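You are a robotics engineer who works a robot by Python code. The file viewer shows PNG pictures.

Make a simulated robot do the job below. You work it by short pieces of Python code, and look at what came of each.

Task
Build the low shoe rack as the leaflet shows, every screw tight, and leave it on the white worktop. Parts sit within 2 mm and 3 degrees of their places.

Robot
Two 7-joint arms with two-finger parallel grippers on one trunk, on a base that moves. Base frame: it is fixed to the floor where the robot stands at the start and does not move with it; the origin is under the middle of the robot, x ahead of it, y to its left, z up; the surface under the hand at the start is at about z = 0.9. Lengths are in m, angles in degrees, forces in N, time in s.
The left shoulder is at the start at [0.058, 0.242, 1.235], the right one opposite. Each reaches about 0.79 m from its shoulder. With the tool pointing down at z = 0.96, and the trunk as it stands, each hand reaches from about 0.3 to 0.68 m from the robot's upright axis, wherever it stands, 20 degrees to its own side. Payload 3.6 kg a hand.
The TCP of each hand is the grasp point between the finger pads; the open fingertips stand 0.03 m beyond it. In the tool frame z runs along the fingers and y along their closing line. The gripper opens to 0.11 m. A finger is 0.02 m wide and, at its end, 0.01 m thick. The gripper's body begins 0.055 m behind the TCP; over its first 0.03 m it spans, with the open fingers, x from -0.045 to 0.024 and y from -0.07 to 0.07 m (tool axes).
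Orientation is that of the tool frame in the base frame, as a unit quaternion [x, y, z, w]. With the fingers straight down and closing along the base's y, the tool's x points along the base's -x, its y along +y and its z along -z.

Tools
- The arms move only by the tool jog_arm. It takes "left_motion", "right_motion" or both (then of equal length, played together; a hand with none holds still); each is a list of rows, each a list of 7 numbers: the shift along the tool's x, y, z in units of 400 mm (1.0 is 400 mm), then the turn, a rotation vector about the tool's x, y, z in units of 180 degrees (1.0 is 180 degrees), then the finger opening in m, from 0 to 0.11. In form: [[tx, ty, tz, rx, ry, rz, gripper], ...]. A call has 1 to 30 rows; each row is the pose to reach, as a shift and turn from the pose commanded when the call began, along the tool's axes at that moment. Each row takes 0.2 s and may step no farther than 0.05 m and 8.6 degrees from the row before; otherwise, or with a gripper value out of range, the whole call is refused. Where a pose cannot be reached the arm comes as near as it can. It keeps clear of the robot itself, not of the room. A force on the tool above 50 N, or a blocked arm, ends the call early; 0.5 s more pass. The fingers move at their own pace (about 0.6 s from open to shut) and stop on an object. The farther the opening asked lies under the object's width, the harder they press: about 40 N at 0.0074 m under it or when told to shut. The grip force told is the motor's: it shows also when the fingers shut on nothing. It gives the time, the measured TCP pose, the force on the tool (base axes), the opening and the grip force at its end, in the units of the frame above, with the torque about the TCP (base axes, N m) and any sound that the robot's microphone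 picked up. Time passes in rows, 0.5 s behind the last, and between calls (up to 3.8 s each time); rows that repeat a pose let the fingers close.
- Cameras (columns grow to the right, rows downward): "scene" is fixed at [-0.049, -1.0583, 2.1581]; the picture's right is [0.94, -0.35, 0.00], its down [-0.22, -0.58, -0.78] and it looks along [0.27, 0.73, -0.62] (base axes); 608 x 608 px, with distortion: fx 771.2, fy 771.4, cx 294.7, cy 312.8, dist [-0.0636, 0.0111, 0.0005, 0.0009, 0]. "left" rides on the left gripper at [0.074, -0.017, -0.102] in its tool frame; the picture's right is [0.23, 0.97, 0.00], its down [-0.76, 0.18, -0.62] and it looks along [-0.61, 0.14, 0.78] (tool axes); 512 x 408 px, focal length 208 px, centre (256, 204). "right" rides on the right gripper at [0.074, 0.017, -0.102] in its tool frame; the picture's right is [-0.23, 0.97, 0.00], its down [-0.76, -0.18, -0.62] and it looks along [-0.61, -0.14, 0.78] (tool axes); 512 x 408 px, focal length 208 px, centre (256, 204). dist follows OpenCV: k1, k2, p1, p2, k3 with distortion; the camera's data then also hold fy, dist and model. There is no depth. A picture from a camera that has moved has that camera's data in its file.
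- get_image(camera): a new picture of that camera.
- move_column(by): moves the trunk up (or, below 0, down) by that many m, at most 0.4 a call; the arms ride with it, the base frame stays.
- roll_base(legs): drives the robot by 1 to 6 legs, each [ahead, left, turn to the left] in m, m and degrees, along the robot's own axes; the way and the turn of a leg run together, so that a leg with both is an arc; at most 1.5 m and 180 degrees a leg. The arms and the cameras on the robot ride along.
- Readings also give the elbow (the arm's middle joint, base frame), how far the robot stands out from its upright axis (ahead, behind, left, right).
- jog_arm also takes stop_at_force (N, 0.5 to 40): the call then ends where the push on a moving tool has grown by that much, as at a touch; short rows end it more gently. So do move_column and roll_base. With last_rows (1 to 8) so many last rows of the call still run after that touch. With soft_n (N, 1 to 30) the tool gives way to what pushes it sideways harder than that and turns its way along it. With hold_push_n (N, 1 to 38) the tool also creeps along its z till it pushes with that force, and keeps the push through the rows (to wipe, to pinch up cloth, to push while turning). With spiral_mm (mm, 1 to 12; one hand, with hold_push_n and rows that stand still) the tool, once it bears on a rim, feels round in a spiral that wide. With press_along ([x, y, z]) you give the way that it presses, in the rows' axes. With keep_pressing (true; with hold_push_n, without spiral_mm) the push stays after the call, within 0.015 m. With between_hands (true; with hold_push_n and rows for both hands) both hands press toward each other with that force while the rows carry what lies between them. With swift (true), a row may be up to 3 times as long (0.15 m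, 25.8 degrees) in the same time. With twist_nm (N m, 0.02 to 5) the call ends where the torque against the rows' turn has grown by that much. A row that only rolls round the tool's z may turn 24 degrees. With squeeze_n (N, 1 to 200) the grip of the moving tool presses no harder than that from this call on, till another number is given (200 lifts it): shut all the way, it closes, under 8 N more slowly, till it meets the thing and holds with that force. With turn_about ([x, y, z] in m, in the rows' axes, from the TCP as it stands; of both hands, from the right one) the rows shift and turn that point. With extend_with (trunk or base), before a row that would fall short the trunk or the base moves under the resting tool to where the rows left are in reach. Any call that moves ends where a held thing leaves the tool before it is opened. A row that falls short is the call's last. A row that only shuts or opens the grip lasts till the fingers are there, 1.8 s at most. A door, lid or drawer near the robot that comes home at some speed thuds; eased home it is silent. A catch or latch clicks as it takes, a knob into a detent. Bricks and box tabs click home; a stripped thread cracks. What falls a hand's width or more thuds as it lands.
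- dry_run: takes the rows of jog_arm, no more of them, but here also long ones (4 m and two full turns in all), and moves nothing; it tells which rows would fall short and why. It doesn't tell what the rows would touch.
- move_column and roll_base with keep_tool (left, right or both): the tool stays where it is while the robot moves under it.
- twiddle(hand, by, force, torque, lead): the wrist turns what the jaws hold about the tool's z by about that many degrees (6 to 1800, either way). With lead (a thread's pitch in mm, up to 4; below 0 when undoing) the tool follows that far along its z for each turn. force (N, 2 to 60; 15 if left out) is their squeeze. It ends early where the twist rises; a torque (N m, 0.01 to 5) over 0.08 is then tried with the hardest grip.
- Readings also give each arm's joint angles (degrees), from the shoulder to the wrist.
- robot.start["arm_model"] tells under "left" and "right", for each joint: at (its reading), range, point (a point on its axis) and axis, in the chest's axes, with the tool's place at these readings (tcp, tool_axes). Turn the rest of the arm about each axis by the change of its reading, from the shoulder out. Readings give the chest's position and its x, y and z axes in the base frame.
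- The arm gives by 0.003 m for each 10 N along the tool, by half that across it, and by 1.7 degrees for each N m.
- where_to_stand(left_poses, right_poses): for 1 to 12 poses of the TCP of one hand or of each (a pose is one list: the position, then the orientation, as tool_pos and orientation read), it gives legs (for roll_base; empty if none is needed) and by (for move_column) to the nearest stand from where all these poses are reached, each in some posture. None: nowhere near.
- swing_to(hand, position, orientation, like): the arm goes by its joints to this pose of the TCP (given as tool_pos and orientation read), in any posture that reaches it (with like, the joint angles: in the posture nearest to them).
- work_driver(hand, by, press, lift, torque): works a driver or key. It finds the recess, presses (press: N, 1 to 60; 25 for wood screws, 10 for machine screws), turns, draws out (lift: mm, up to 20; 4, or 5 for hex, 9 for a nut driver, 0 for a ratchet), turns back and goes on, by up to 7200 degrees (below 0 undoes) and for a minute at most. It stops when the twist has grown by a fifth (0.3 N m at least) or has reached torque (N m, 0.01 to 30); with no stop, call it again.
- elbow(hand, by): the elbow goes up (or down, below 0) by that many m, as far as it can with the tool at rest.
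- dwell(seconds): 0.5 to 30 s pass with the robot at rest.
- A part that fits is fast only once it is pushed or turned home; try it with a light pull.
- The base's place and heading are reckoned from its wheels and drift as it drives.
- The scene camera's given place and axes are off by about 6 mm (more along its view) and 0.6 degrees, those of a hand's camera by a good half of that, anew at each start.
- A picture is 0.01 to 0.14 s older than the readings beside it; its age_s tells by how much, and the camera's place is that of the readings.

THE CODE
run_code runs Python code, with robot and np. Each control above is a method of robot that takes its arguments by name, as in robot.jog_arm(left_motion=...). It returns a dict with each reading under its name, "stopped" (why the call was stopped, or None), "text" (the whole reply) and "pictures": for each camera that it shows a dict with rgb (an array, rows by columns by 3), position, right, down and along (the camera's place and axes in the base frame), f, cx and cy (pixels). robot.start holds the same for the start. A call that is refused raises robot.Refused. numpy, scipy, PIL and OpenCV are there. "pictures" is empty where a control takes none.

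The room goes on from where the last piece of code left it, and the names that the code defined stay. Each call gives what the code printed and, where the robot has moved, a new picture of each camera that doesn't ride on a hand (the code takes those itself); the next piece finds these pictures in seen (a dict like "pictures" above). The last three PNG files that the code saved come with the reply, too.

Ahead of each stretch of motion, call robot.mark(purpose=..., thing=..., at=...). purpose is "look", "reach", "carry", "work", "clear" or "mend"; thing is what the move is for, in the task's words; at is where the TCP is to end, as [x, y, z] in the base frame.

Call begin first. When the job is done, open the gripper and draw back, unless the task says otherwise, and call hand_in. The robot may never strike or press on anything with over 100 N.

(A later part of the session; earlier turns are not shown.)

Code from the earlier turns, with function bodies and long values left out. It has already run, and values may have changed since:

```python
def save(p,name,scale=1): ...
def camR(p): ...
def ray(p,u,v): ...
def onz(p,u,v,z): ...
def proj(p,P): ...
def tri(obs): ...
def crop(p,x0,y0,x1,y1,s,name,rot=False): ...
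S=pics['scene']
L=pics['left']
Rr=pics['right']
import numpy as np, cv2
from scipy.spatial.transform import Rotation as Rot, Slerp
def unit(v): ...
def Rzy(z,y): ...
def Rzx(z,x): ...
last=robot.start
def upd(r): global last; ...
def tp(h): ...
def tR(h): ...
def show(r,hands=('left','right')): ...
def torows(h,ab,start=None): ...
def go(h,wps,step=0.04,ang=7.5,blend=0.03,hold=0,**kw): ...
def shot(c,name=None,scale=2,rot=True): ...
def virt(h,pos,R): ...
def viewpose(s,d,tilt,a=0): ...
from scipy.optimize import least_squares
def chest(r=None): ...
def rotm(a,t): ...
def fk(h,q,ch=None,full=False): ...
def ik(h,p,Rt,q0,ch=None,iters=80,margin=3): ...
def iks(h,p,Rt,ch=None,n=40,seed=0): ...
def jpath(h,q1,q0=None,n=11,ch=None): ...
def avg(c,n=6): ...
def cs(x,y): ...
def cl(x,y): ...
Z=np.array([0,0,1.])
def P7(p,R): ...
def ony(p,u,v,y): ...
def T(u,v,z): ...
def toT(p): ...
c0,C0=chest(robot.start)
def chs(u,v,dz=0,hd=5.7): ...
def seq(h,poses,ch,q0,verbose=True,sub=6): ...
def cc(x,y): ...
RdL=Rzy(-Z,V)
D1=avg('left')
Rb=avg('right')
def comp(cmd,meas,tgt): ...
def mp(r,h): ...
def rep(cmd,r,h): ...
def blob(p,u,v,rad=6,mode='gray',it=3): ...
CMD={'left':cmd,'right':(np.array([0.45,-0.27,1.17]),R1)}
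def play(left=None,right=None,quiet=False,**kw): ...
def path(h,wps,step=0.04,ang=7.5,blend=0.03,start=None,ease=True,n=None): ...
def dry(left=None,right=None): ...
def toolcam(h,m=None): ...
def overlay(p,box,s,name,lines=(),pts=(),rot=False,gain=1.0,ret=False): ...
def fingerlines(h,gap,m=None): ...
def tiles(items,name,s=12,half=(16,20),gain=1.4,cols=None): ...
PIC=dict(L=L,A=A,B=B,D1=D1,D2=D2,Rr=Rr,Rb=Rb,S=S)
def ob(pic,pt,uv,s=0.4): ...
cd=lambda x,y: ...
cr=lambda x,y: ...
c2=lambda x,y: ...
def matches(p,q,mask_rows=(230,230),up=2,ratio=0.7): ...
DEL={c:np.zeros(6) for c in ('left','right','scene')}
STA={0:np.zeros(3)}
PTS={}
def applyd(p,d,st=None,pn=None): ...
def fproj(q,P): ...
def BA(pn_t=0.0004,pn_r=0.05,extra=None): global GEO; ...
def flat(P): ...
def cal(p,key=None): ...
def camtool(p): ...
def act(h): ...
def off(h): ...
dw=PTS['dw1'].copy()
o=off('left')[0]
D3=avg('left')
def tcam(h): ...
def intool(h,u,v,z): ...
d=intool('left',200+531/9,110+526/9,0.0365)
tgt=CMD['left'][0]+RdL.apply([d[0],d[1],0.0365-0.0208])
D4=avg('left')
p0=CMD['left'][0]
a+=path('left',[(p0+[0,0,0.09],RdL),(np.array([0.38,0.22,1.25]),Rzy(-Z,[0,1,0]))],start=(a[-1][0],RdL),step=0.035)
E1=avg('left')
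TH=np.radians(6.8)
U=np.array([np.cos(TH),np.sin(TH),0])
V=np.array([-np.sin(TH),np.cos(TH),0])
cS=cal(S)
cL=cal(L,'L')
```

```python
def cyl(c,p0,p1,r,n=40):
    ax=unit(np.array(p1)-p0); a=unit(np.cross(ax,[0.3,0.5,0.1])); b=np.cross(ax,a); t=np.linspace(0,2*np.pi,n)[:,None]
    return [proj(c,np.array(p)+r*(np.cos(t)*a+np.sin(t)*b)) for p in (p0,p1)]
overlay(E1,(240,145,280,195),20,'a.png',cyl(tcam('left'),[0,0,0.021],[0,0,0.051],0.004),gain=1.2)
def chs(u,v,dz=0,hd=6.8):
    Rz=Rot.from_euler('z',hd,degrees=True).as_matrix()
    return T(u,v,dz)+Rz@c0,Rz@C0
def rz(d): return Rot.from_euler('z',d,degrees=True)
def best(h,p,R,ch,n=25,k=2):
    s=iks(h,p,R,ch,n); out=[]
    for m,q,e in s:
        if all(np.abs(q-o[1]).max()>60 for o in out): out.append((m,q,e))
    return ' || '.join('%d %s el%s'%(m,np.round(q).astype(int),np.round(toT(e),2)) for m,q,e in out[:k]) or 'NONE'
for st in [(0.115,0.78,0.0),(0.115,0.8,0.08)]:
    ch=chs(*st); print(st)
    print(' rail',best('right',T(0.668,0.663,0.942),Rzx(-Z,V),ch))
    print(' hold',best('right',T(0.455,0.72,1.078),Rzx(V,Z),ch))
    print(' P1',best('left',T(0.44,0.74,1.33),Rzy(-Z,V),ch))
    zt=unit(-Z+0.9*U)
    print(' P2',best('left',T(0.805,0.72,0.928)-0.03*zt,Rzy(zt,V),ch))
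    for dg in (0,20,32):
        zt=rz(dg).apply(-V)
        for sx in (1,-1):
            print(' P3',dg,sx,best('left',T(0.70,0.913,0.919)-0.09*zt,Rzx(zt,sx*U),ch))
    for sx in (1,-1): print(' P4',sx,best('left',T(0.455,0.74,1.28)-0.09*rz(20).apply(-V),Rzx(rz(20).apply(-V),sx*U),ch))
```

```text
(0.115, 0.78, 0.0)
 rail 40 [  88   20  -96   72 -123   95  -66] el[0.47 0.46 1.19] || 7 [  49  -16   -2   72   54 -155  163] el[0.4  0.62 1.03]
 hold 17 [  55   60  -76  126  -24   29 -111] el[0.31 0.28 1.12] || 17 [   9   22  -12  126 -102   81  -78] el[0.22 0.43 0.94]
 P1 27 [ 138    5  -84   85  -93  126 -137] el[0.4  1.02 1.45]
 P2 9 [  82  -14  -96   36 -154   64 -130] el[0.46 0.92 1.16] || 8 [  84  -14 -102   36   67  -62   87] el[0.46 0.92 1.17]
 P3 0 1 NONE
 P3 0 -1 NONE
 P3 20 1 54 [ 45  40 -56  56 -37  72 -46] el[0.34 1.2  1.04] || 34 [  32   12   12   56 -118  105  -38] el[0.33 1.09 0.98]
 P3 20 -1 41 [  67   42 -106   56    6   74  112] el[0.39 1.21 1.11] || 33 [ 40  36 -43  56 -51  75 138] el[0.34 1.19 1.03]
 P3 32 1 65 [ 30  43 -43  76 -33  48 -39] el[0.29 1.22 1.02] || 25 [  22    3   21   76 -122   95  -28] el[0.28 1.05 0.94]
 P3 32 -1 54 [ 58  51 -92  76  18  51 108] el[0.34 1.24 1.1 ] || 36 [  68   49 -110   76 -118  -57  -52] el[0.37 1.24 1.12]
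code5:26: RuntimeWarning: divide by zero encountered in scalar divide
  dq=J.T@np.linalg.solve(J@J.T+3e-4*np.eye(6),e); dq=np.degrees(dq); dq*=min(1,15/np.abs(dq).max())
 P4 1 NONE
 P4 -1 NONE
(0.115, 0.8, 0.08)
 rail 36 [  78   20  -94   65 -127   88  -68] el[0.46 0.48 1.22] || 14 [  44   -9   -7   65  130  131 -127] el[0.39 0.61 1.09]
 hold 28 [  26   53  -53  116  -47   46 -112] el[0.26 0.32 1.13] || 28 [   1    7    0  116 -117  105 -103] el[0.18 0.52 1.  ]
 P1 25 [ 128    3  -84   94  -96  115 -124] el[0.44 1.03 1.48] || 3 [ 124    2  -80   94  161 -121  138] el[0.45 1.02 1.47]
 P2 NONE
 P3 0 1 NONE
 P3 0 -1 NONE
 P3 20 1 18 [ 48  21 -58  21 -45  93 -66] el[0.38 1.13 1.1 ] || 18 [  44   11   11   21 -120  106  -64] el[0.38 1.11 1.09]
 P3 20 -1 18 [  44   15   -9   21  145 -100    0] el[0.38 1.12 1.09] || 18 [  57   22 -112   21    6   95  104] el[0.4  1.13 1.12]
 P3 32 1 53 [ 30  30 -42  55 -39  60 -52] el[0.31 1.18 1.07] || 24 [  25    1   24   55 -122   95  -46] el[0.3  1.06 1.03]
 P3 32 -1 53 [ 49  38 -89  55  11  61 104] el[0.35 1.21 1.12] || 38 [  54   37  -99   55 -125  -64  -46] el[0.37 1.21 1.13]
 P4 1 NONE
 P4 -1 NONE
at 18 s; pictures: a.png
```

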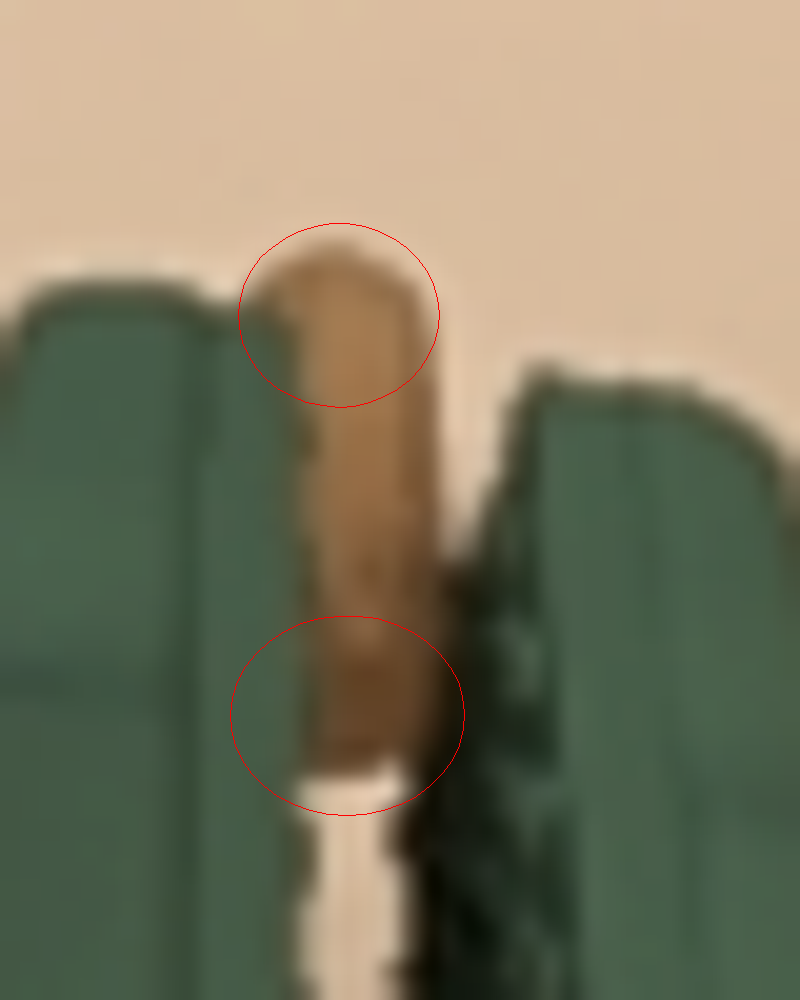

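```python
import warnings; warnings.filterwarnings('ignore')
def scan(h,p,R,ch,branch,n=30,k=3):
    s=[x for x in iks(h,p,R,ch,n) if np.sign(x[1][5])==branch]
    return ' || '.join('%d %s el%s'%(m,np.round(q).astype(int),np.round(toT(e),2)) for m,q,e in s[:k]) or 'NONE'
for dz in (0,0.06,0.12,0.18):
    ch=chs(0.115,0.76,dz); print(dz)
    for v in (0.74,0.84):
        print('  P1',v,scan('left',T(0.44,v,1.32),Rzy(-Z,rz(-30).apply(V)),ch,-1,k=1))
        print('  hold',v,scan('right',T(0.455,v-0.02,1.08),Rzx(V,Z),ch,1,k=1))
    print('  rail',scan('right',T(0.668,0.663,0.942),Rzx(-Z,V),ch,1,k=1))
ch=chs(0.115,0.76,0)
for tilt in (30,45):
  for yaw in (0,-25):
    zt=rz(yaw).apply(unit(-Z+np.tan(np.radians(tilt))*U))
    for v in (0.72,0.77):
        print(' P2',tilt,yaw,v,scan('left',T(0.805,v,0.928)-0.03*zt,Rzy(zt,rz(yaw).apply(V)),ch,-1,k=1))
```

```text
0
  P1 0.74 NONE
  hold 0.74 17 [  61   57  -82  127  -18   24 -114] el[0.33 0.27 1.13]
  P1 0.84 NONE
  hold 0.84 21 [  68   39  -90  122    0    7 -122] el[0.4  0.35 1.11]
  rail 40 [  88   17  -96   70 -123   95  -65] el[0.48 0.45 1.19]
0.06
  P1 0.74 NONE
  hold 0.74 24 [  49   54  -79  119  -23   30 -121] el[0.32 0.28 1.15]
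  P1 0.84 NONE
  hold 0.84 28 [  57   37  -88  115  -10   14 -125] el[0.38 0.35 1.13]
  rail 37 [  81   15  -95   64 -126   90  -66] el[0.47 0.47 1.21]
0.12
  P1 0.74 8 [ 108    8  -72  107  156 -132  121] el[0.48 1.02 1.43]
  hold 0.74 34 [  29   46  -61  110  -46   42 -116] el[0.28 0.31 1.15]
  P1 0.84 7 [ 142   27 -107  121  156  -91   80] el[0.38 1.12 1.56]
  hold 0.84 38 [  44   34  -80  106  -30   23 -120] el[0.35 0.37 1.14]
  rail 33 [  74   11  -94   54 -128   84  -68] el[0.46 0.49 1.23]
0.18
  P1 0.74 14 [  94    6  -70  112  150 -141  130] el[0.49 1.01 1.41]
  hold 0.74 46 [  16   35  -46   98  -64   57 -119] el[0.24 0.35 1.16]
  P1 0.84 10 [  94   26  -68  126  154 -138  124] el[0.47 1.11 1.42]
  hold 0.84 49 [  32   28  -70   94  -45   36 -122] el[0.31 0.39 1.16]
  rail 26 [  67    3  -91   36 -128   77  -74] el[0.45 0.53 1.26]
 P2 30 0 0.72 NONE
 P2 30 0 0.77 19 [ 85  -4 -95  41  81 -70  74] el[0.48 0.95 1.17]
 P2 30 -25 0.72 11 [  94  -12 -127   31  124  -47   31] el[0.47 0.92 1.2 ]
 P2 30 -25 0.77 17 [  98   -2 -129   46  120  -42   34] el[0.48 0.97 1.23]
 P2 45 0 0.72 15 [  83   -7 -100   47   58  -65   94] el[0.47 0.93 1.16]
 P2 45 0 0.77 25 [  85    3 -103   59   58  -65   97] el[0.48 0.99 1.17]
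 P2 45 -25 0.72 25 [ 70   3 -72  56  51 -57  49] el[0.46 0.99 1.11]
 P2 45 -25 0.77 34 [ 71  12 -75  64  55 -56  49] el[0.46 1.04 1.11]
at 18 s; pictures: none, as the robot has not moved
```

```python
def basepose(r=None):
    b=(r or last)['robot x, y, heading']; return np.array([b[0],b[1],0.]),b[2]
def drive(u,v,hd=6.8,**kw):
    b0,h0=basepose(); dth=hd-h0
    d=rz(-(h0+dth/2)).apply(T(u,v,0)-b0); t=np.radians(dth)/2; d=d/(np.sin(t)/t if abs(t)>1e-6 else 1)
    r=upd(robot.roll_base(legs=[[float(d[0]),float(d[1]),float(dth)]],**kw))
    b1,h1=basepose(); D=rz(h1-h0)
    for h in CMD:
        if kw.get('keep_tool') in (h,'both'): continue
        CMD[h]=(b1+D.apply(CMD[h][0]-b0),D*CMD[h][1])
    show(r); print('base',toT(b1),h1,r['chest position'],r['chest axes'][0])
    for h in CMD: rep(CMD[h],r,h)
    return r
robot.mark(purpose='reach',thing='rail',at=T(0.668,0.663,0.942).tolist())
drive(0.115,0.76)
F1=avg('left');F2=avg('right');save(F1,'a.png',2);save(F2,'b.png',2)
```

```text
t 22.8 stopped: None
  left [0.3622 1.0579 1.2494] [-0.068  0.998  0.001  0.003] F [0.8, 0.2, -0.3] M [0.0, 0.0, 0.03] gap 0.0061 40.0 q [148.7, 47.3, -114.8, 113.1, 163.7, -112.7, 95.8]
  right [0.4991 0.5806 1.1701] [ 0.621  0.784  0.002 -0.002] F [-0.4, 0.0, 0.3] M [0.04, -0.03, 0.02] gap 0.0897 0.1 q [123.7, 53.3, -102.8, 104.9, -110.7, 116.6, -84.0]
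base [0.111  0.7831 0.    ] 7.7 [0.0562, 0.7939, 1.2356] [0.9853, 0.1333, -0.1072]
left cmd [0.3626 1.0612 1.25  ] meas-cmd [-0.3717 -3.2736 -0.6   ] [ 0.1374 -0.3352  0.0958]
right cmd [0.4976 0.585  1.17  ] meas-cmd [ 1.5062 -4.3709  0.1   ] [ 0.3219  0.0378 -0.1649]
at 23 s; pictures: scene, a.png, b.png
```

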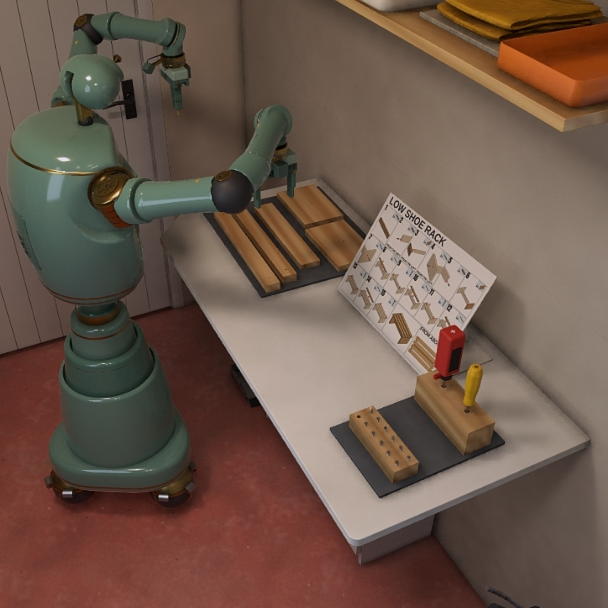

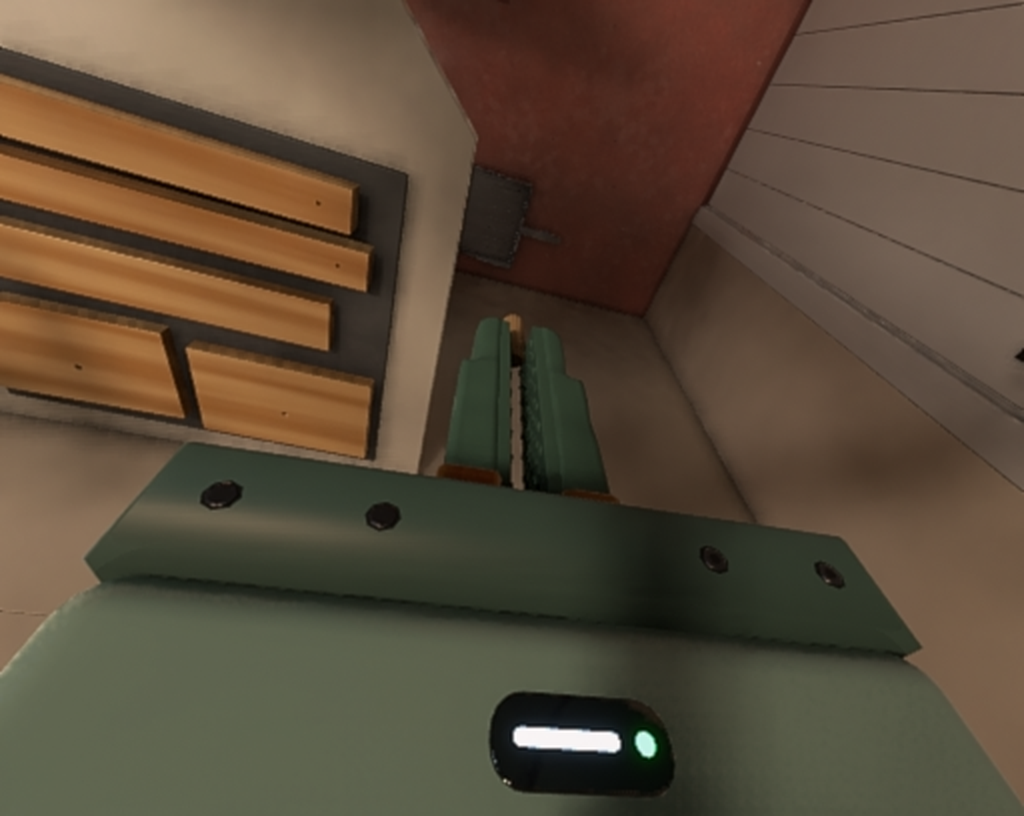

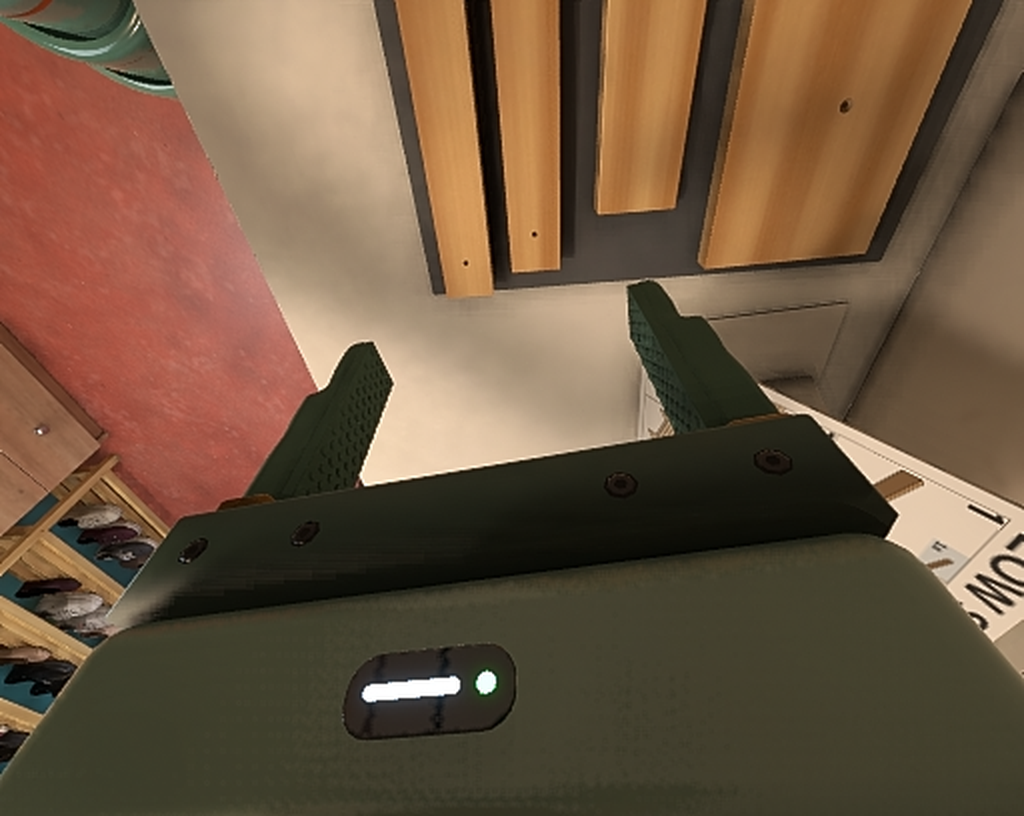

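```python
def dark(p,u,v,rad=3.0,it=4):
    f=-np.asarray(p['rgb'],float)[...,0]; u-=0.5; v-=0.5
    for k in range(it):
        x0,y0=int(round(u)),int(round(v)); R=int(rad)+3
        ys,xs=np.mgrid[max(0,y0-R):min(f.shape[0],y0+R+1),max(0,x0-R):min(f.shape[1],x0+R+1)]; w=f[ys,xs]; d=np.hypot(xs-u,ys-v)
        ring=(d>rad)&(d<=rad+1.5); Am=np.c_[np.ones(ring.sum()),xs[ring]-u,ys[ring]-v]; co=np.linalg.lstsq(Am,w[ring],rcond=None)[0]
        w=(w-(co[0]+co[1]*(xs-u)+co[2]*(ys-v)))*(d<=rad); w=np.clip(w-0.2*w.max(),0,None)
        u,v=(w*xs).sum()/w.sum(),(w*ys).sum()/w.sum()
    return (u+0.5,v+0.5)
S4=avg('scene',10)
F1['st']=F2['st']=1; PIC.update(F1=F1,F2=F2,E1=E1,S4=S4,D3=D3); S4['st']=0
for k,n,uv,r in [('F1','h1L',(159,101.5),2.5),('F1','h2L',(169,132.7),2.5),('F1','hA',(141.7,206.7),2.5),('F1','hB',(39,183.3),4),('F2','h1R',(232.7,131.5),3),('F2','h2R',(267.3,117),3),('F2','hB',(422.7,52.7),5),('L','h1L',(500.5,191.7),2.5),('L','h2L',(485.5,213.8),2.5),('E1','h1R',(381.3,168.5),2)]:
    d=dark(PIC[k],*uv,r); print(k,n,np.round(d,2)); ob(k,n,d,0.3)
ob('S','h2L',cs(285,224),0.5); ob('S','hA',cs(730,197),0.5)
ob('F2','lmFR',(216.2,146.9),0.8); ob('E1','lmFR',(368.8,144.8),0.8)
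for n,uv in [('mFL',(131.5,83.8)),('mFR',(10.2,70.3))]: ob('E1',n,uv,0.7)
ob('D3','dw1',(200+531/9,110+526/9),0.4); ob('D3','f1',(200+177/9,110+428/9),0.3); ob('D3','kFL',(200+741/9,110+327/9),0.4); ob('D3','kBL',(200+577/9,110+870/9),0.5)
for n,(k,uv) in dict(h1L=('L',(500.5,191.7)),h2L=('L',(485.5,213.8)),hA=('F1',(141.7,206.7)),hB=('F2',(422.7,52.7))).items(): PTS[n]=onz(cal(PIC[k]),*uv,0.93)
_flat=flat
def flat(P):
    z=np.array([P[n][2] for n in ('h1R','h2R','h1L','h2L')])
    return np.r_[_flat(P),(z-z.mean())/0.0003,(P['hA'][2]-P['hB'][2])/0.001,(np.linalg.norm(P['h1R']-P['h1L'])-np.linalg.norm(P['h2R']-P['h2L']))/0.0003]
sol=BA(pn_t=0.0006,pn_r=0.06,extra=flat)
for n in ('h1R','h2R','h1L','h2L','hA','hB','lmFR','mFL','dw1'): print(n,toT(PTS[n]))
print(np.linalg.norm(PTS['h1R']-PTS['h1L']))
crop(S4,190,170,380,310,7,'a.png'); crop(F2,280,0,512,160,5,'b.png'); crop(F1,0,60,250,250,5,'c.png',True)
```

```text
F1 h1L [159.1  101.69]
F1 h2L [168.83 132.95]
F1 hA [141.91 206.72]
F1 hB [ 39.19 183.62]
F2 h1R [232.98 131.64]
F2 h2R [267.19 117.2 ]
F2 hB [422.3  53.5]
L h1L [500.58 191.76]
L h2L [485.56 213.97]
E1 h1R [381.22 168.  ]
left [-1.3991 -1.5204  1.2082] [0.1701 0.0272 0.4677] sd [0.27 0.42 0.61] [0.11 0.09 0.05]
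right [ 3.8954  1.8256 -1.2556] [-0.0318  0.1466  0.1773] sd [0.39 0.43 0.61] [0.11 0.13 0.06]
scene [ 1.2425  1.7082 -6.7907] [-0.2873 -0.1457 -0.2762] sd [4.32 4.32 4.03] [0.13 0.13 0.16]
geo [  9.7378  30.0169   0.8907   0.2168  25.2173  45.967   23.3809 -64.2562   0.0822]
{'L': 0.11, 'A': 0.07, 'B': 0.07, 'D1': 0.15, 'D2': 0.2, 'Rr': 0.27, 'Rb': 0.27, 'S': 0.32, 'F1': 0.04, 'F2': 0.19, 'E1': 0.4, 'D3': 0.12, 'Fleft': 0.21, 'Bleft': 0.09, 'Fright': 0.24, 'Bright': 0.04}
station 1 [-1.3511 -7.5035] -0.03274332617500113
h1R [0.5251 0.4705 0.9333]
h2R [0.5828 0.4866 0.9333]
h1L [0.5423 0.831  0.9333]
h2L [0.5975 0.8473 0.9333]
hA [0.8167 0.7741 0.9279]
hB [0.7986 0.5426 0.9277]
lmFR [0.4855 0.4363 0.905 ]
mFL [ 0.4183 -0.0596  0.9084]
dw1 [ 0.4729 -0.0889  0.9588]
0.3609686883195091
at 23 s; pictures: a.png, b.png, c.png
```

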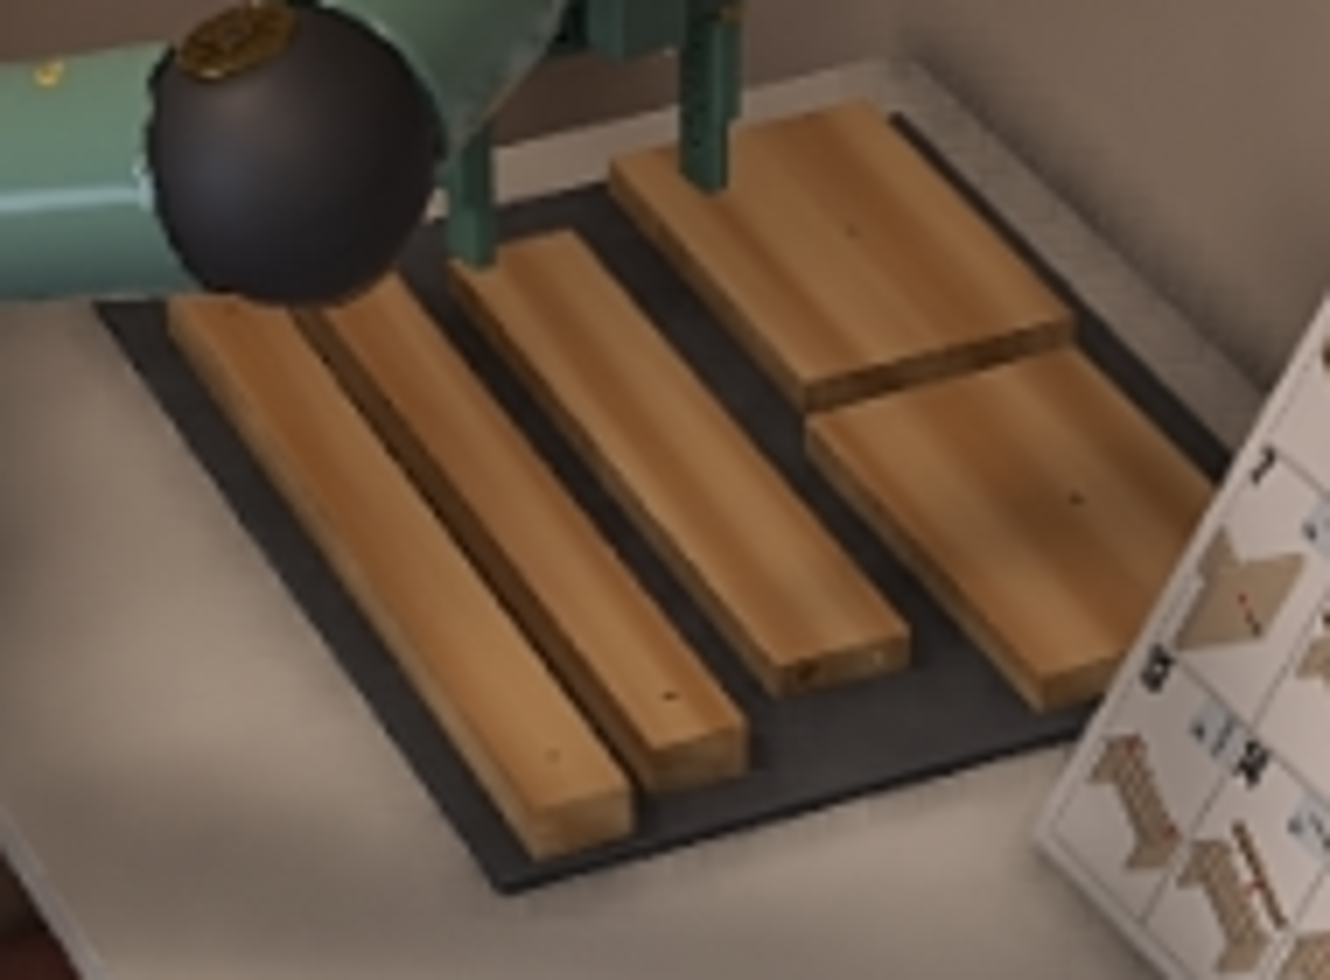

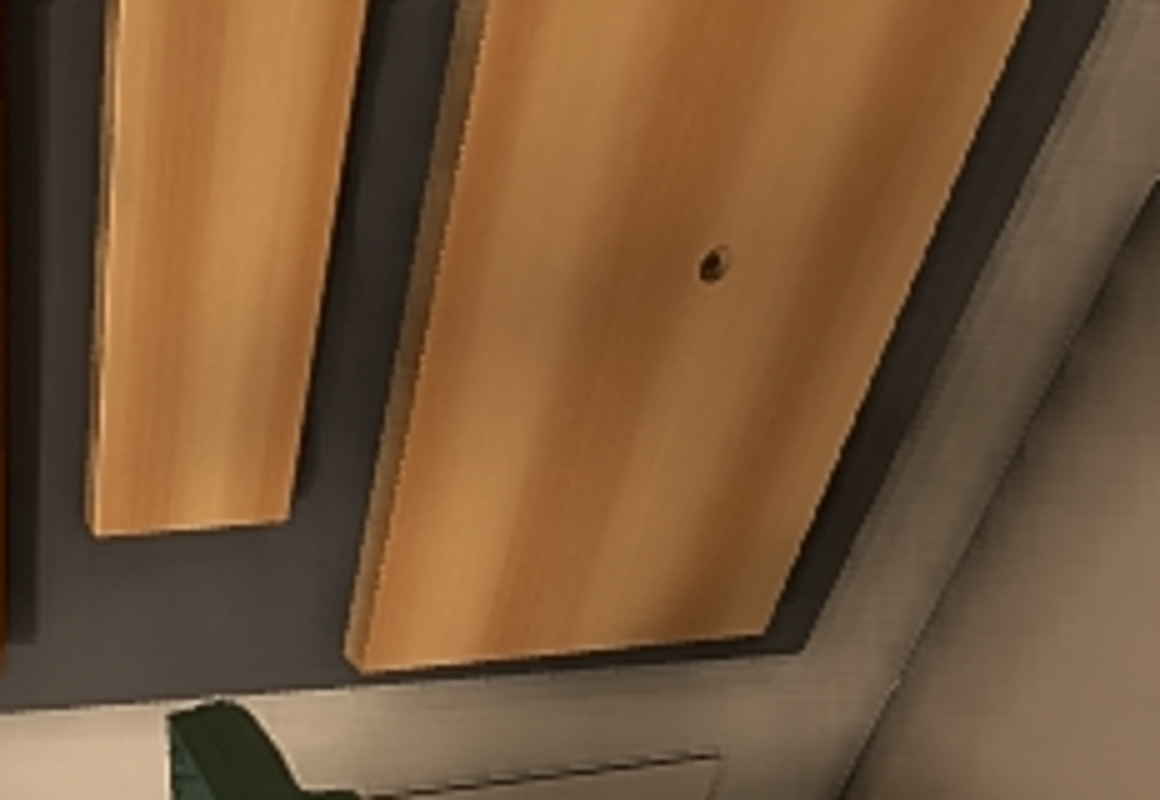

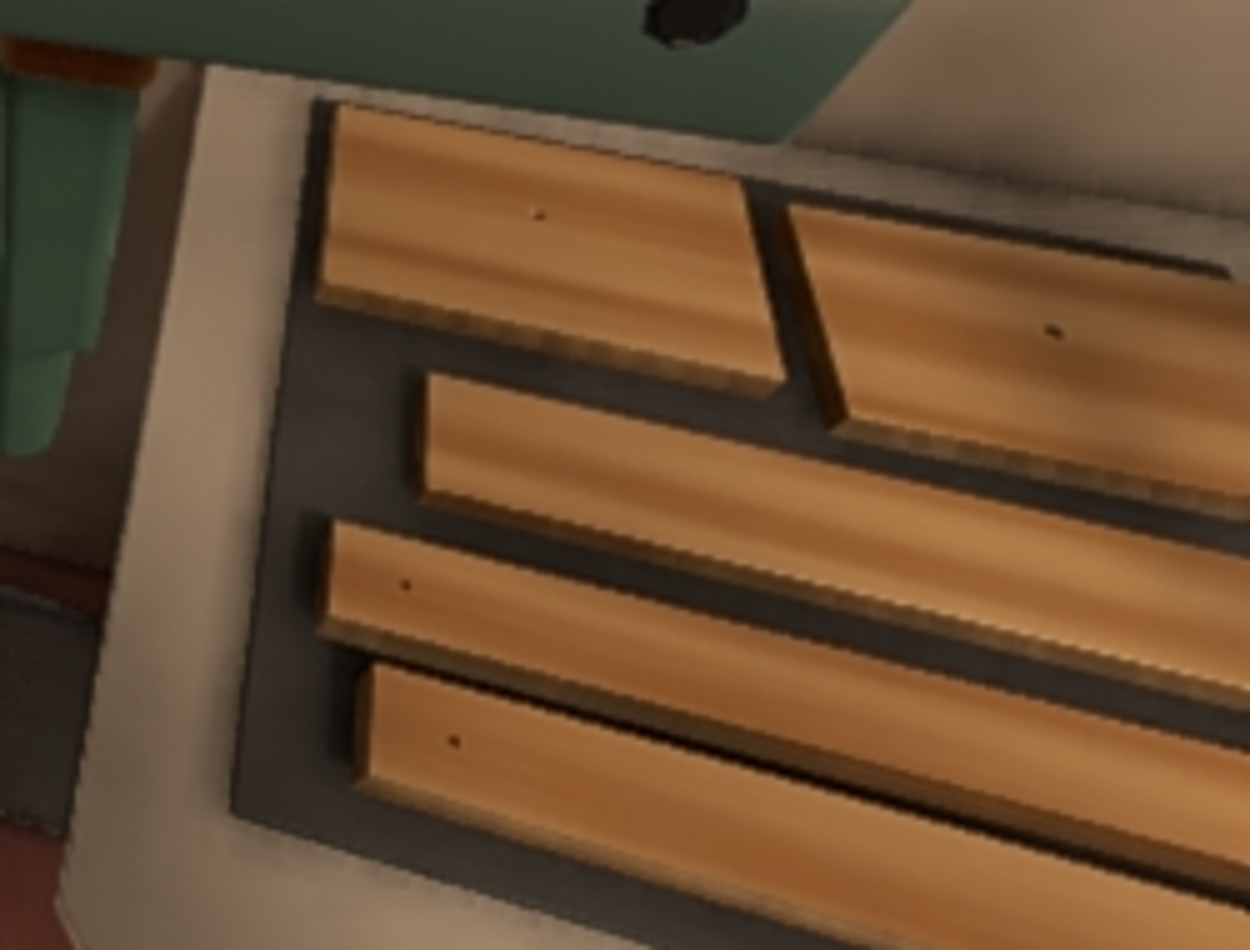

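```python
from scipy.ndimage import map_coordinates, gaussian_filter, binary_dilation
EDG=[(ax,s1,s2) for ax in range(3) for s1 in (-1,1) for s2 in (-1,1)]
def prep(p):
    if '_im' not in p:
        im=np.asarray(p['rgb'],float); p['_im']=np.stack([gaussian_filter(im[...,k],0.5) for k in range(3)],-1)
        g=gaussian_filter(im,(1,1,0)); m=(g[...,1]>g[...,0]*0.99+1)
        if p['cam']!='scene':
            ys,xs=np.mgrid[:408,:512]
            xx=xs if p['cam']=='left' else 511-xs
            y0=(221 if p['cam']=='left' else 207)
            m|=((ys>y0-2+(xx-95)*0.145)&(xx>(92 if p['cam']=='left' else 104)-(ys-y0)*0.9)&(xx<424+(ys-y0-47)*0.75))|(ys>300)
        p['_mask']=binary_dilation(m,iterations=2)
    return p
def boxpts(dims,c,R,campos,step=0.004,marg=0.003):
    h=np.array(dims)/2; cl_=R.inv().apply(campos-c); out=[]
    for ei,(ax,s1,s2) in enumerate(EDG):
        a,b=[k for k in range(3) if k!=ax]
        f1=s1*cl_[a]-h[a]; f2=s2*cl_[b]-h[b]
        if f1<=0 and f2<=0: continue
        n=max(3,int(dims[ax]/step)); t=np.linspace(-1+marg/h[ax],1-marg/h[ax],n)
        P=np.zeros((n,3)); P[:,ax]=t; P[:,a]=s1; P[:,b]=s2
        out.append((ei,P,ax,f1>0 and f2>0))
    return out
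def occluded(P,campos,boxes):
    occ=np.zeros(len(P),bool)
    for dims,c,R in boxes:
        o=R.inv().apply(campos-c); d=R.inv().apply(P-c)-o; h=np.array(dims)/2-0.0002
        t1=(-h-o)/(d+1e-12); t2=(h-o)/(d+1e-12); tn=np.minimum(t1,t2).max(1); tf=np.maximum(t1,t2).min(1)
        occ|=(tn<tf)&(tn<0.995)&(tf>0)
    return occ
def findedges(p,q,dims,c,R,win=2.5,others=(),skip=(),inner=True,minG=5,step=0.004):
    prep(p); im=p['_im']; H,W=im.shape[:2]; res=[]; h=np.array(dims)/2
    E=boxpts(dims,c,R,q['position'],step); proj_e={}
    for ei,P,ax,inn in E:
        if ei in skip or (inn and not inner): continue
        Pw=c+R.apply(P*h); ok=((Pw-q['position'])@q['along']>0.02)
        if not ok.any(): continue
        uv=fproj(q,Pw); dd=np.zeros(3); dd[ax]=0.001; t=fproj(q,Pw+R.apply(dd))-uv; t/=np.linalg.norm(t,axis=1)[:,None]; nn=np.c_[-t[:,1],t[:,0]]
        ok&=(uv[:,0]>4)&(uv[:,0]<W-4)&(uv[:,1]>4)&(uv[:,1]<H-4)
        if others: ok&=~occluded(Pw,q['position'],others)
        # keep clear of parallel visible edges
        for ej,P2,ax2,_ in E:
            if ax2==ax and ej!=ei:
                Q=P.copy(); k=[i for i in range(3) if i!=ax]; Q[:,k]=P2[0,k]
                sep=np.abs(((fproj(q,c+R.apply(Q*h))-uv)*nn).sum(1)); ok&=sep>(3.0 if inn else 1.8)
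        s=np.arange(-win-0.5,win+0.51,0.25)
        for i in np.where(ok)[0]:
            xy=uv[i]-0.5+s[:,None]*nn[i]
            xi=np.clip(np.round(xy).astype(int),0,[W-1,H-1])
            if p['_mask'][xi[:,1],xi[:,0]].any(): continue
            pr=np.mean([[map_coordinates(im[...,k],(xy+o*t[i]).T[::-1],order=1,mode='nearest') for k in range(3)] for o in (-0.8,0,0.8)],0).T
            g=np.linalg.norm(pr[4:]-pr[:-4],axis=1); ss=s[2:-2]; j=np.argmax(g)
            if j==0 or j==len(g)-1 or g[j]<minG: continue
            w=np.clip(g-0.6*g[j],0,None); lo=j;hi=j
            while lo>0 and w[lo-1]>0: lo-=1
            while hi<len(g)-1 and w[hi+1]>0: hi+=1
            e=(w[lo:hi+1]*ss[lo:hi+1]).sum()/w[lo:hi+1].sum()
            res.append((*P[i],*(uv[i]+e*nn[i]),*nn[i],min(1,g[j]/25)*(0.6 if inn else 1),ei))
    return np.array(res).reshape(-1,9)
def boxlines(q,dims,c,R):
    h=np.array(dims)/2; out=[]
    for ei,P,ax,inn in boxpts(dims,c,R,q['position'],0.01,0):
        Pw=c+R.apply(P*h); Pw=Pw[(Pw-q['position'])@q['along']>0.02]
        if len(Pw)>1: out.append(fproj(q,Pw))
    return out
def fit(model,x0,views,prior=None,wins=(4,2.5,1.5,1.5),sig=0.3,verbose=True,**kw):
    """model(x)->list of (dims,c,R); views: list of (pic, camfn(x) or cam)"""
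    x=np.array(x0,float)
    cam=lambda v,x: v[1](x) if callable(v[1]) else v[1]
    for win in wins:
        B_=model(x); data=[]
        for vi,v in enumerate(views):
            q=cam(v,x)
            for bi,b in enumerate(B_):
                if len(v)>2 and v[2] is not None and bi not in v[2]: continue
                e=findedges(v[0],q,*b,win=win,others=[o for j,o in enumerate(B_) if j!=bi],**kw)
                if len(e):
                    for ei in np.unique(e[:,8]): m=e[:,8]==ei; e[m,7]*=min(1,np.sqrt(8/m.sum()))
                    data.append((vi,bi,e))
        def f(x,det=False):
            B_=model(x); Q=[cam(v,x) for v in views]; R=[];D=[]
            for vi,bi,e in data:
                dims,c,Rb_=B_[bi]; r=((fproj(Q[vi],c+Rb_.apply(e[:,:3]*np.array(dims)/2))-e[:,3:5])*e[:,5:7]).sum(1); D.append((vi,bi,e[:,8],r)); R.append(r*e[:,7]/sig)
            if prior: R.append(np.ravel(prior(x)))
            return D if det else np.concatenate(R)
        sol=least_squares(f,x,loss='soft_l1',f_scale=0.7,x_scale=0.001,max_nfev=25); x=sol.x
    sd=np.sqrt(np.diag(np.linalg.pinv(sol.jac.T@sol.jac)))
    if verbose:
        for vi,bi,ee,r in f(x,True): print('  view',vi,'box',bi,' '.join('e%d:%d:%+.2f'%(k,(ee==k).sum(),np.median(r[ee==k])) for k in np.unique(ee)))
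    return x,sd
RT=Rot.from_matrix(np.stack([U,V,Z],1))
def partsmodel(x):
    zm=x[0]; Lr,Wr,Tk,Ls,Ws,Ll,Wl,Hl=x[1:9]; out=[]
    for i,d in enumerate([(Wr,Lr,Tk),(Ws,Ls,Tk),(Ws,Ls,Tk),(Wl,Ll,Hl),(Wl,Ll,Hl)]):
        u,v,a=x[9+3*i:12+3*i]; out.append((d,T(u,v,zm+d[2]/2),RT*Rot.from_rotvec([0,0,a])))
    return out
x0=np.r_[0.909,0.343,0.06,0.018,0.208,0.128,0.42,0.04,0.024, 0.669,0.662,-0.043, 0.809,0.774,-0.043, 0.790,0.543,-0.043, 0.5337,0.6508,-0.048, 0.590,0.667,-0.041]
views=[(PIC[k],cal(PIC[k],k)) for k in ('F1','F2','L','E1','S4')]
xp,sd=fit(partsmodel,x0,views,wins=(3,2.5,1.5))
print(xp[:9],sd[:9]*1000);print(xp[9:].reshape(-1,3))
for nm,(p,q),box,s in (('a.png',views[0],(0,20,250,250),5),('b.png',views[1],(180,0,512,160),4)):
    overlay(p,box,s,nm,[l for b in partsmodel(xp) for l in boxlines(q,*b)])
```

```text
view 0 box 0 e2:6:-1.85 e4:77:+0.11 e5:74:+0.52 e7:79:+0.04 e9:4:+0.08 e11:3:-0.81
  view 0 box 1 e1:32:-0.06 e4:52:+0.06 e5:52:+0.35 e7:31:-0.90 e8:4:+0.29 e9:4:+0.77 e11:4:-0.00
  view 0 box 2 e2:19:-0.14 e3:32:+0.09 e4:39:+0.13 e5:37:+0.24 e7:50:-0.07 e9:4:-0.03 e11:2:-0.83
  view 0 box 3 e2:3:+0.15 e3:10:+0.32 e4:70:-0.04 e5:58:+0.63 e7:69:+0.14 e9:6:+0.39 e11:4:-0.63
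  view 0 box 4 e2:2:-1.14 e4:40:-0.03 e5:75:-0.06 e7:79:-0.06 e9:5:+0.51 e11:5:-0.61
  view 1 box 0 e1:14:-0.06 e4:20:+0.11 e7:28:+0.05 e8:4:+0.38
  view 1 box 2 e1:32:+0.08 e4:40:-0.06 e5:40:+0.03 e7:37:+0.06 e8:4:+0.12
  view 1 box 3 e1:10:-0.05 e5:45:-0.03 e10:6:-0.67
  view 1 box 4 e1:10:+0.09 e5:40:-0.28 e7:39:-0.15
  view 2 box 0 e0:14:+0.07 e1:14:-0.26 e3:14:+0.31 e4:54:-0.10 e5:56:+0.28 e7:48:-0.08 e8:2:-0.98 e9:3:+0.00 e10:3:+0.60
  view 2 box 1 e3:18:+0.18 e4:30:-0.09 e5:29:+0.11 e9:4:+0.20
  view 2 box 2 e0:4:+0.47 e4:37:+0.01 e5:38:+0.06 e8:4:-0.50
  view 2 box 3 e0:10:-0.09 e1:7:-0.43 e3:2:+0.94 e4:103:-0.08 e5:74:+0.04 e7:95:+0.21 e8:2:+0.38 e10:6:-0.06
  view 2 box 4 e0:10:-0.05 e1:10:-0.16 e3:10:-0.10 e4:65:+0.80 e5:91:-0.11 e7:76:-0.14 e8:6:+0.10 e9:4:-0.34 e10:6:+0.07
  view 3 box 0 e0:12:+0.22 e1:14:-0.35 e3:14:+0.27 e4:85:-0.16 e5:85:+0.15 e7:85:-0.21 e8:3:-0.59 e9:2:-0.46 e10:4:+0.57
  view 3 box 1 e0:32:-0.38 e1:27:+0.01 e3:31:+0.02 e4:52:-0.25 e5:52:+0.06 e7:16:-0.35 e8:2:-0.08 e9:4:-0.04
  view 3 box 2 e0:19:-0.01 e1:26:-0.28 e3:30:-0.01 e4:52:-0.08 e5:52:-0.04 e8:4:-0.44 e9:4:-0.19
  view 3 box 3 e0:10:-0.07 e1:6:-0.56 e4:91:-0.32 e5:46:+0.66 e7:94:-0.07 e8:3:+0.12 e10:6:-0.22
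  view 3 box 4 e0:10:+0.10 e1:10:-0.32 e4:87:+0.87 e5:93:-0.26 e7:104:-0.33 e8:5:-0.05 e10:6:+0.10
  view 4 box 0 e0:14:+0.48 e1:14:-0.19 e3:7:-0.01 e4:85:-0.14 e5:80:+0.15 e7:85:+0.01 e8:3:-0.66 e9:1:-0.47 e10:4:+0.04
  view 4 box 1 e1:31:+0.09 e3:21:-0.04 e4:52:-0.19 e5:52:+0.26 e7:47:+0.20 e8:2:+0.02 e9:4:+0.05 e10:4:+0.28
  view 4 box 2 e0:14:+0.30 e1:20:+0.01 e3:32:-0.01 e4:52:+0.01 e5:52:+0.02 e7:35:-0.02 e8:3:+0.06 e9:4:-0.20 e10:3:-0.10
  view 4 box 3 e0:10:+0.24 e1:10:-0.02 e4:104:-0.40 e5:53:+0.19 e7:96:+0.15 e8:4:+1.06 e9:2:-0.21 e10:6:+0.04
  view 4 box 4 e0:10:+0.51 e1:10:-0.07 e4:97:+0.68 e5:87:-0.24 e7:93:-0.13 e8:5:+0.99 e10:6:+0.14
[0.9092 0.342  0.059  0.0179 0.2095 0.13   0.4186 0.0406 0.0243] [0.1454 0.4114 0.18   0.1698 0.2411 0.1838 0.2388 0.1194 0.2123]
[[ 0.67    0.6632 -0.041 ]
 [ 0.8097  0.7746 -0.0392]
 [ 0.7903  0.5431 -0.0193]
 [ 0.5339  0.6509 -0.0487]
 [ 0.5899  0.6665 -0.0399]]
at 23 s; pictures: a.png, b.png
```

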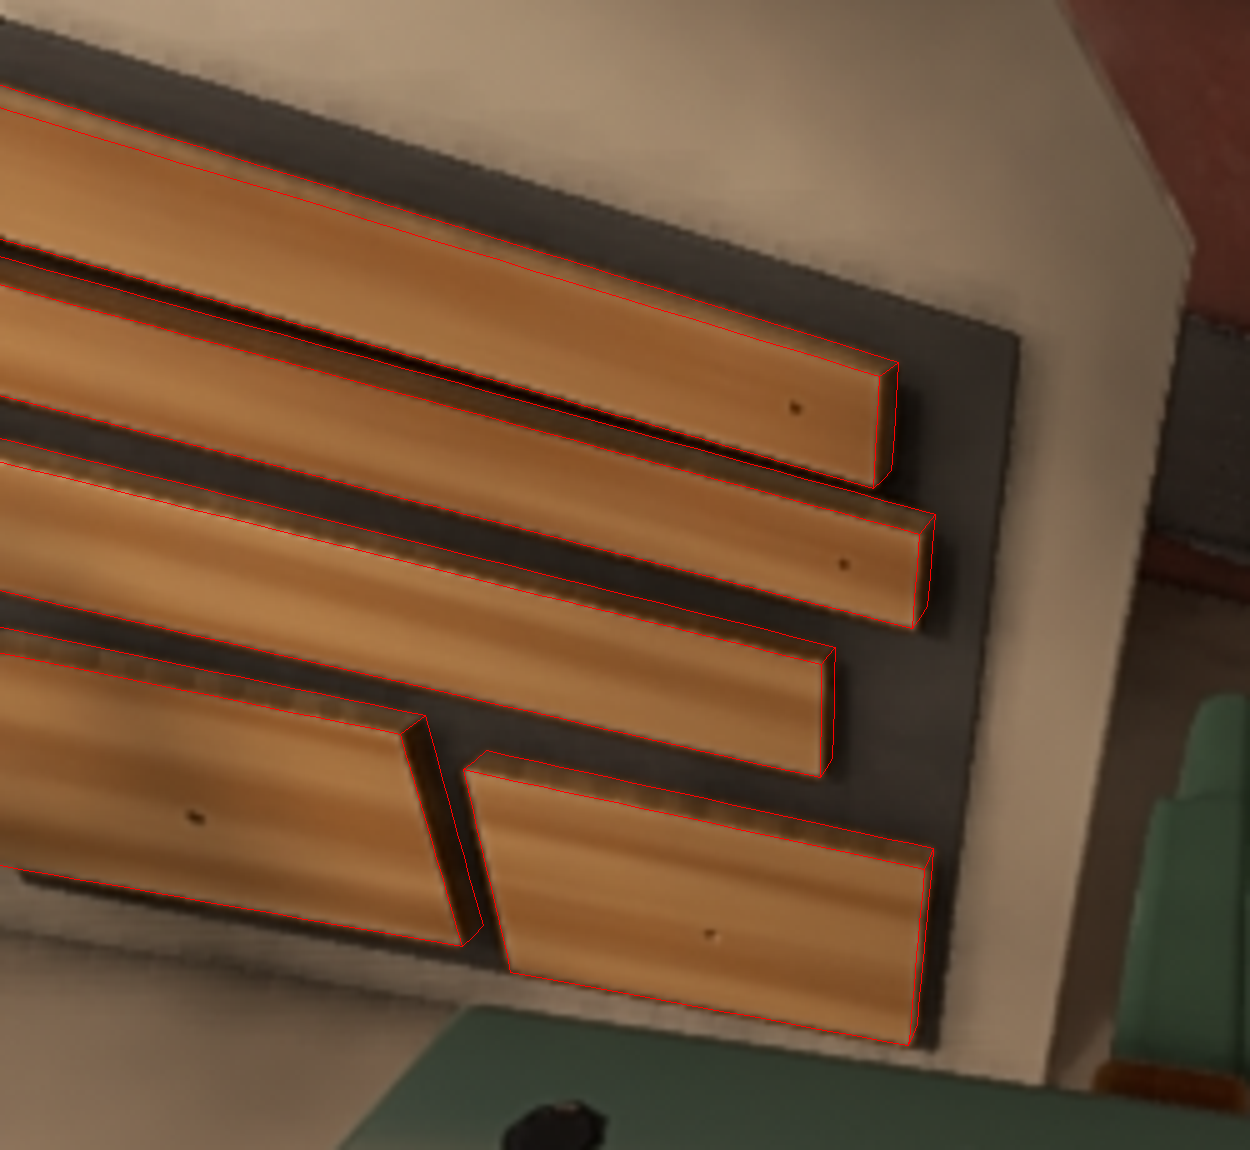

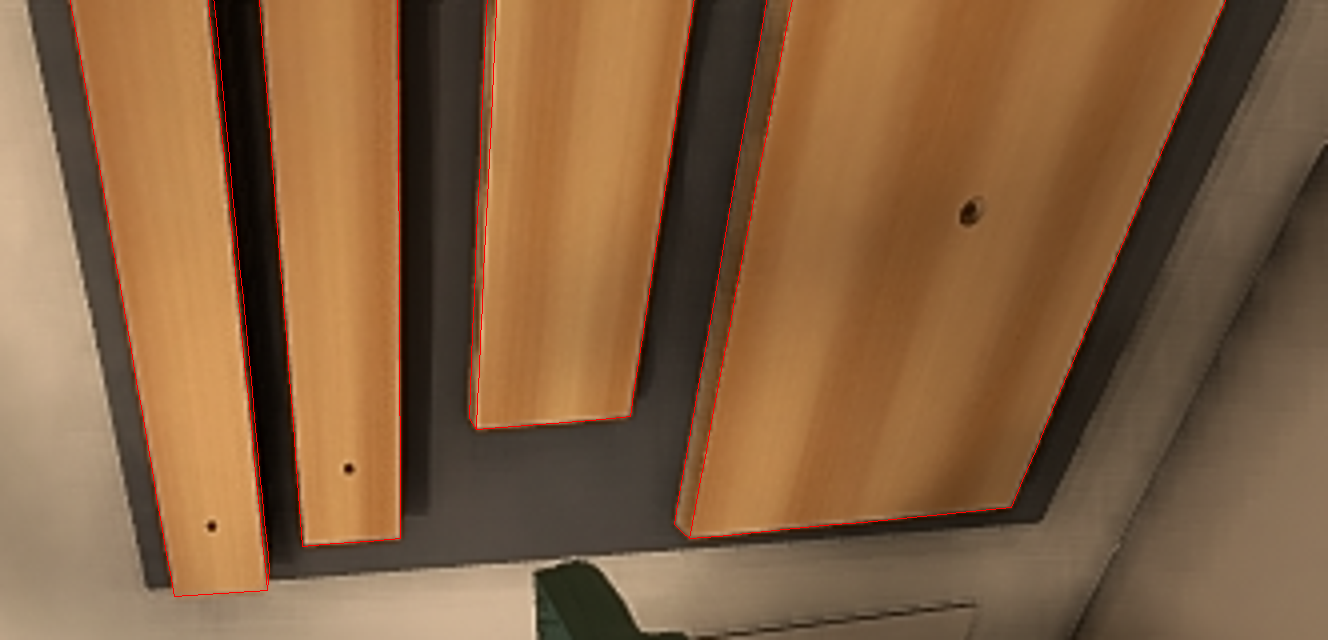

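```python
ST=1
def o2w(p,R=None):
    s=STA[ST]; D=Rot.from_rotvec([0,0,s[2]]); q=D.apply(p)+[s[0],s[1],0]; return q if R is None else (q,D*R)
def w2o(p,R=None):
    s=STA[ST]; D=Rot.from_rotvec([0,0,-s[2]]); q=D.apply(np.array(p)-[s[0],s[1],0]); return q if R is None else (q,D*R)
def rmean(Rs): return Rot.concatenate(Rs).mean()
def here(h):
    a=act(h); m=mp(last,h); return (a[0]+m[0])/2,rmean([a[1],a[1],m[1]])
def anchor(h): CMD[h]=here(h)
_avg=avg
def avg(c,n=6):
    p=_avg(c,n); p['st']=ST; return p
anchor('left');anchor('right')
RAIL=(0.06,0.343,0.018); SIDE=(0.13,0.21,0.018); SLAT=(0.04,0.42,0.012)
d,c,Rr_=partsmodel(xp)[0]
# rail end holes from D1
q=cal(D1,'D1')
def onplane(q,u,v,P0,n):
    d=ray(q,u,v); return q['position']+d*((P0-q['position'])@n)/(d@n)
for uv,r in (((490.5,253.8),4.5),((477.5,262.5),2)):
    X=onplane(q,*dark(D1,*uv,r),c+Rr_.apply([0,-0.171,0]),Rr_.apply([0,1,0])); print(Rr_.inv().apply(X-c)*1000)
Rg=Rzx(-Z,Rr_.apply([0,1,0])); pg=np.array([c[0],c[1],0.9413])
pg,Rg=w2o(pg,Rg)
robot.mark(purpose='reach',thing='rail',at=pg.tolist())
go('right',[(pg+[0,0,0.11]-0.02*U-0.03*V,Rg,0.08),(pg+[0,0,0.045],Rg,0.076)],step=0.03)
G1=avg('right'); overlay(G1,(100,0,420,250),4,'a.png',[l for b in partsmodel(xp) for l in boxlines(cal(G1),*b)])
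```

```text
[ -15.8561 -171.        3.4679]
[  14.2217 -171.        0.4695]
t 25.7 stopped: None
  right [0.5885 0.7471 0.9841] [0.68  0.733 0.    0.001] F [1.1, -1.1, -0.2] M [0.0, 0.02, 0.02] gap 0.076 0.1 q [95.9, 20.1, -101.3, 72.0, -115.3, 94.9, -63.6]
  | right joints allow a turn about the tool's z of: [250.0, -110.0]
right cmd [0.5877 0.7457 0.9863] meas-cmd [ 0.7807  1.4217 -2.2   ] [-0.0778 -0.0842 -0.1892]
at 26 s; pictures: scene, a.png
```

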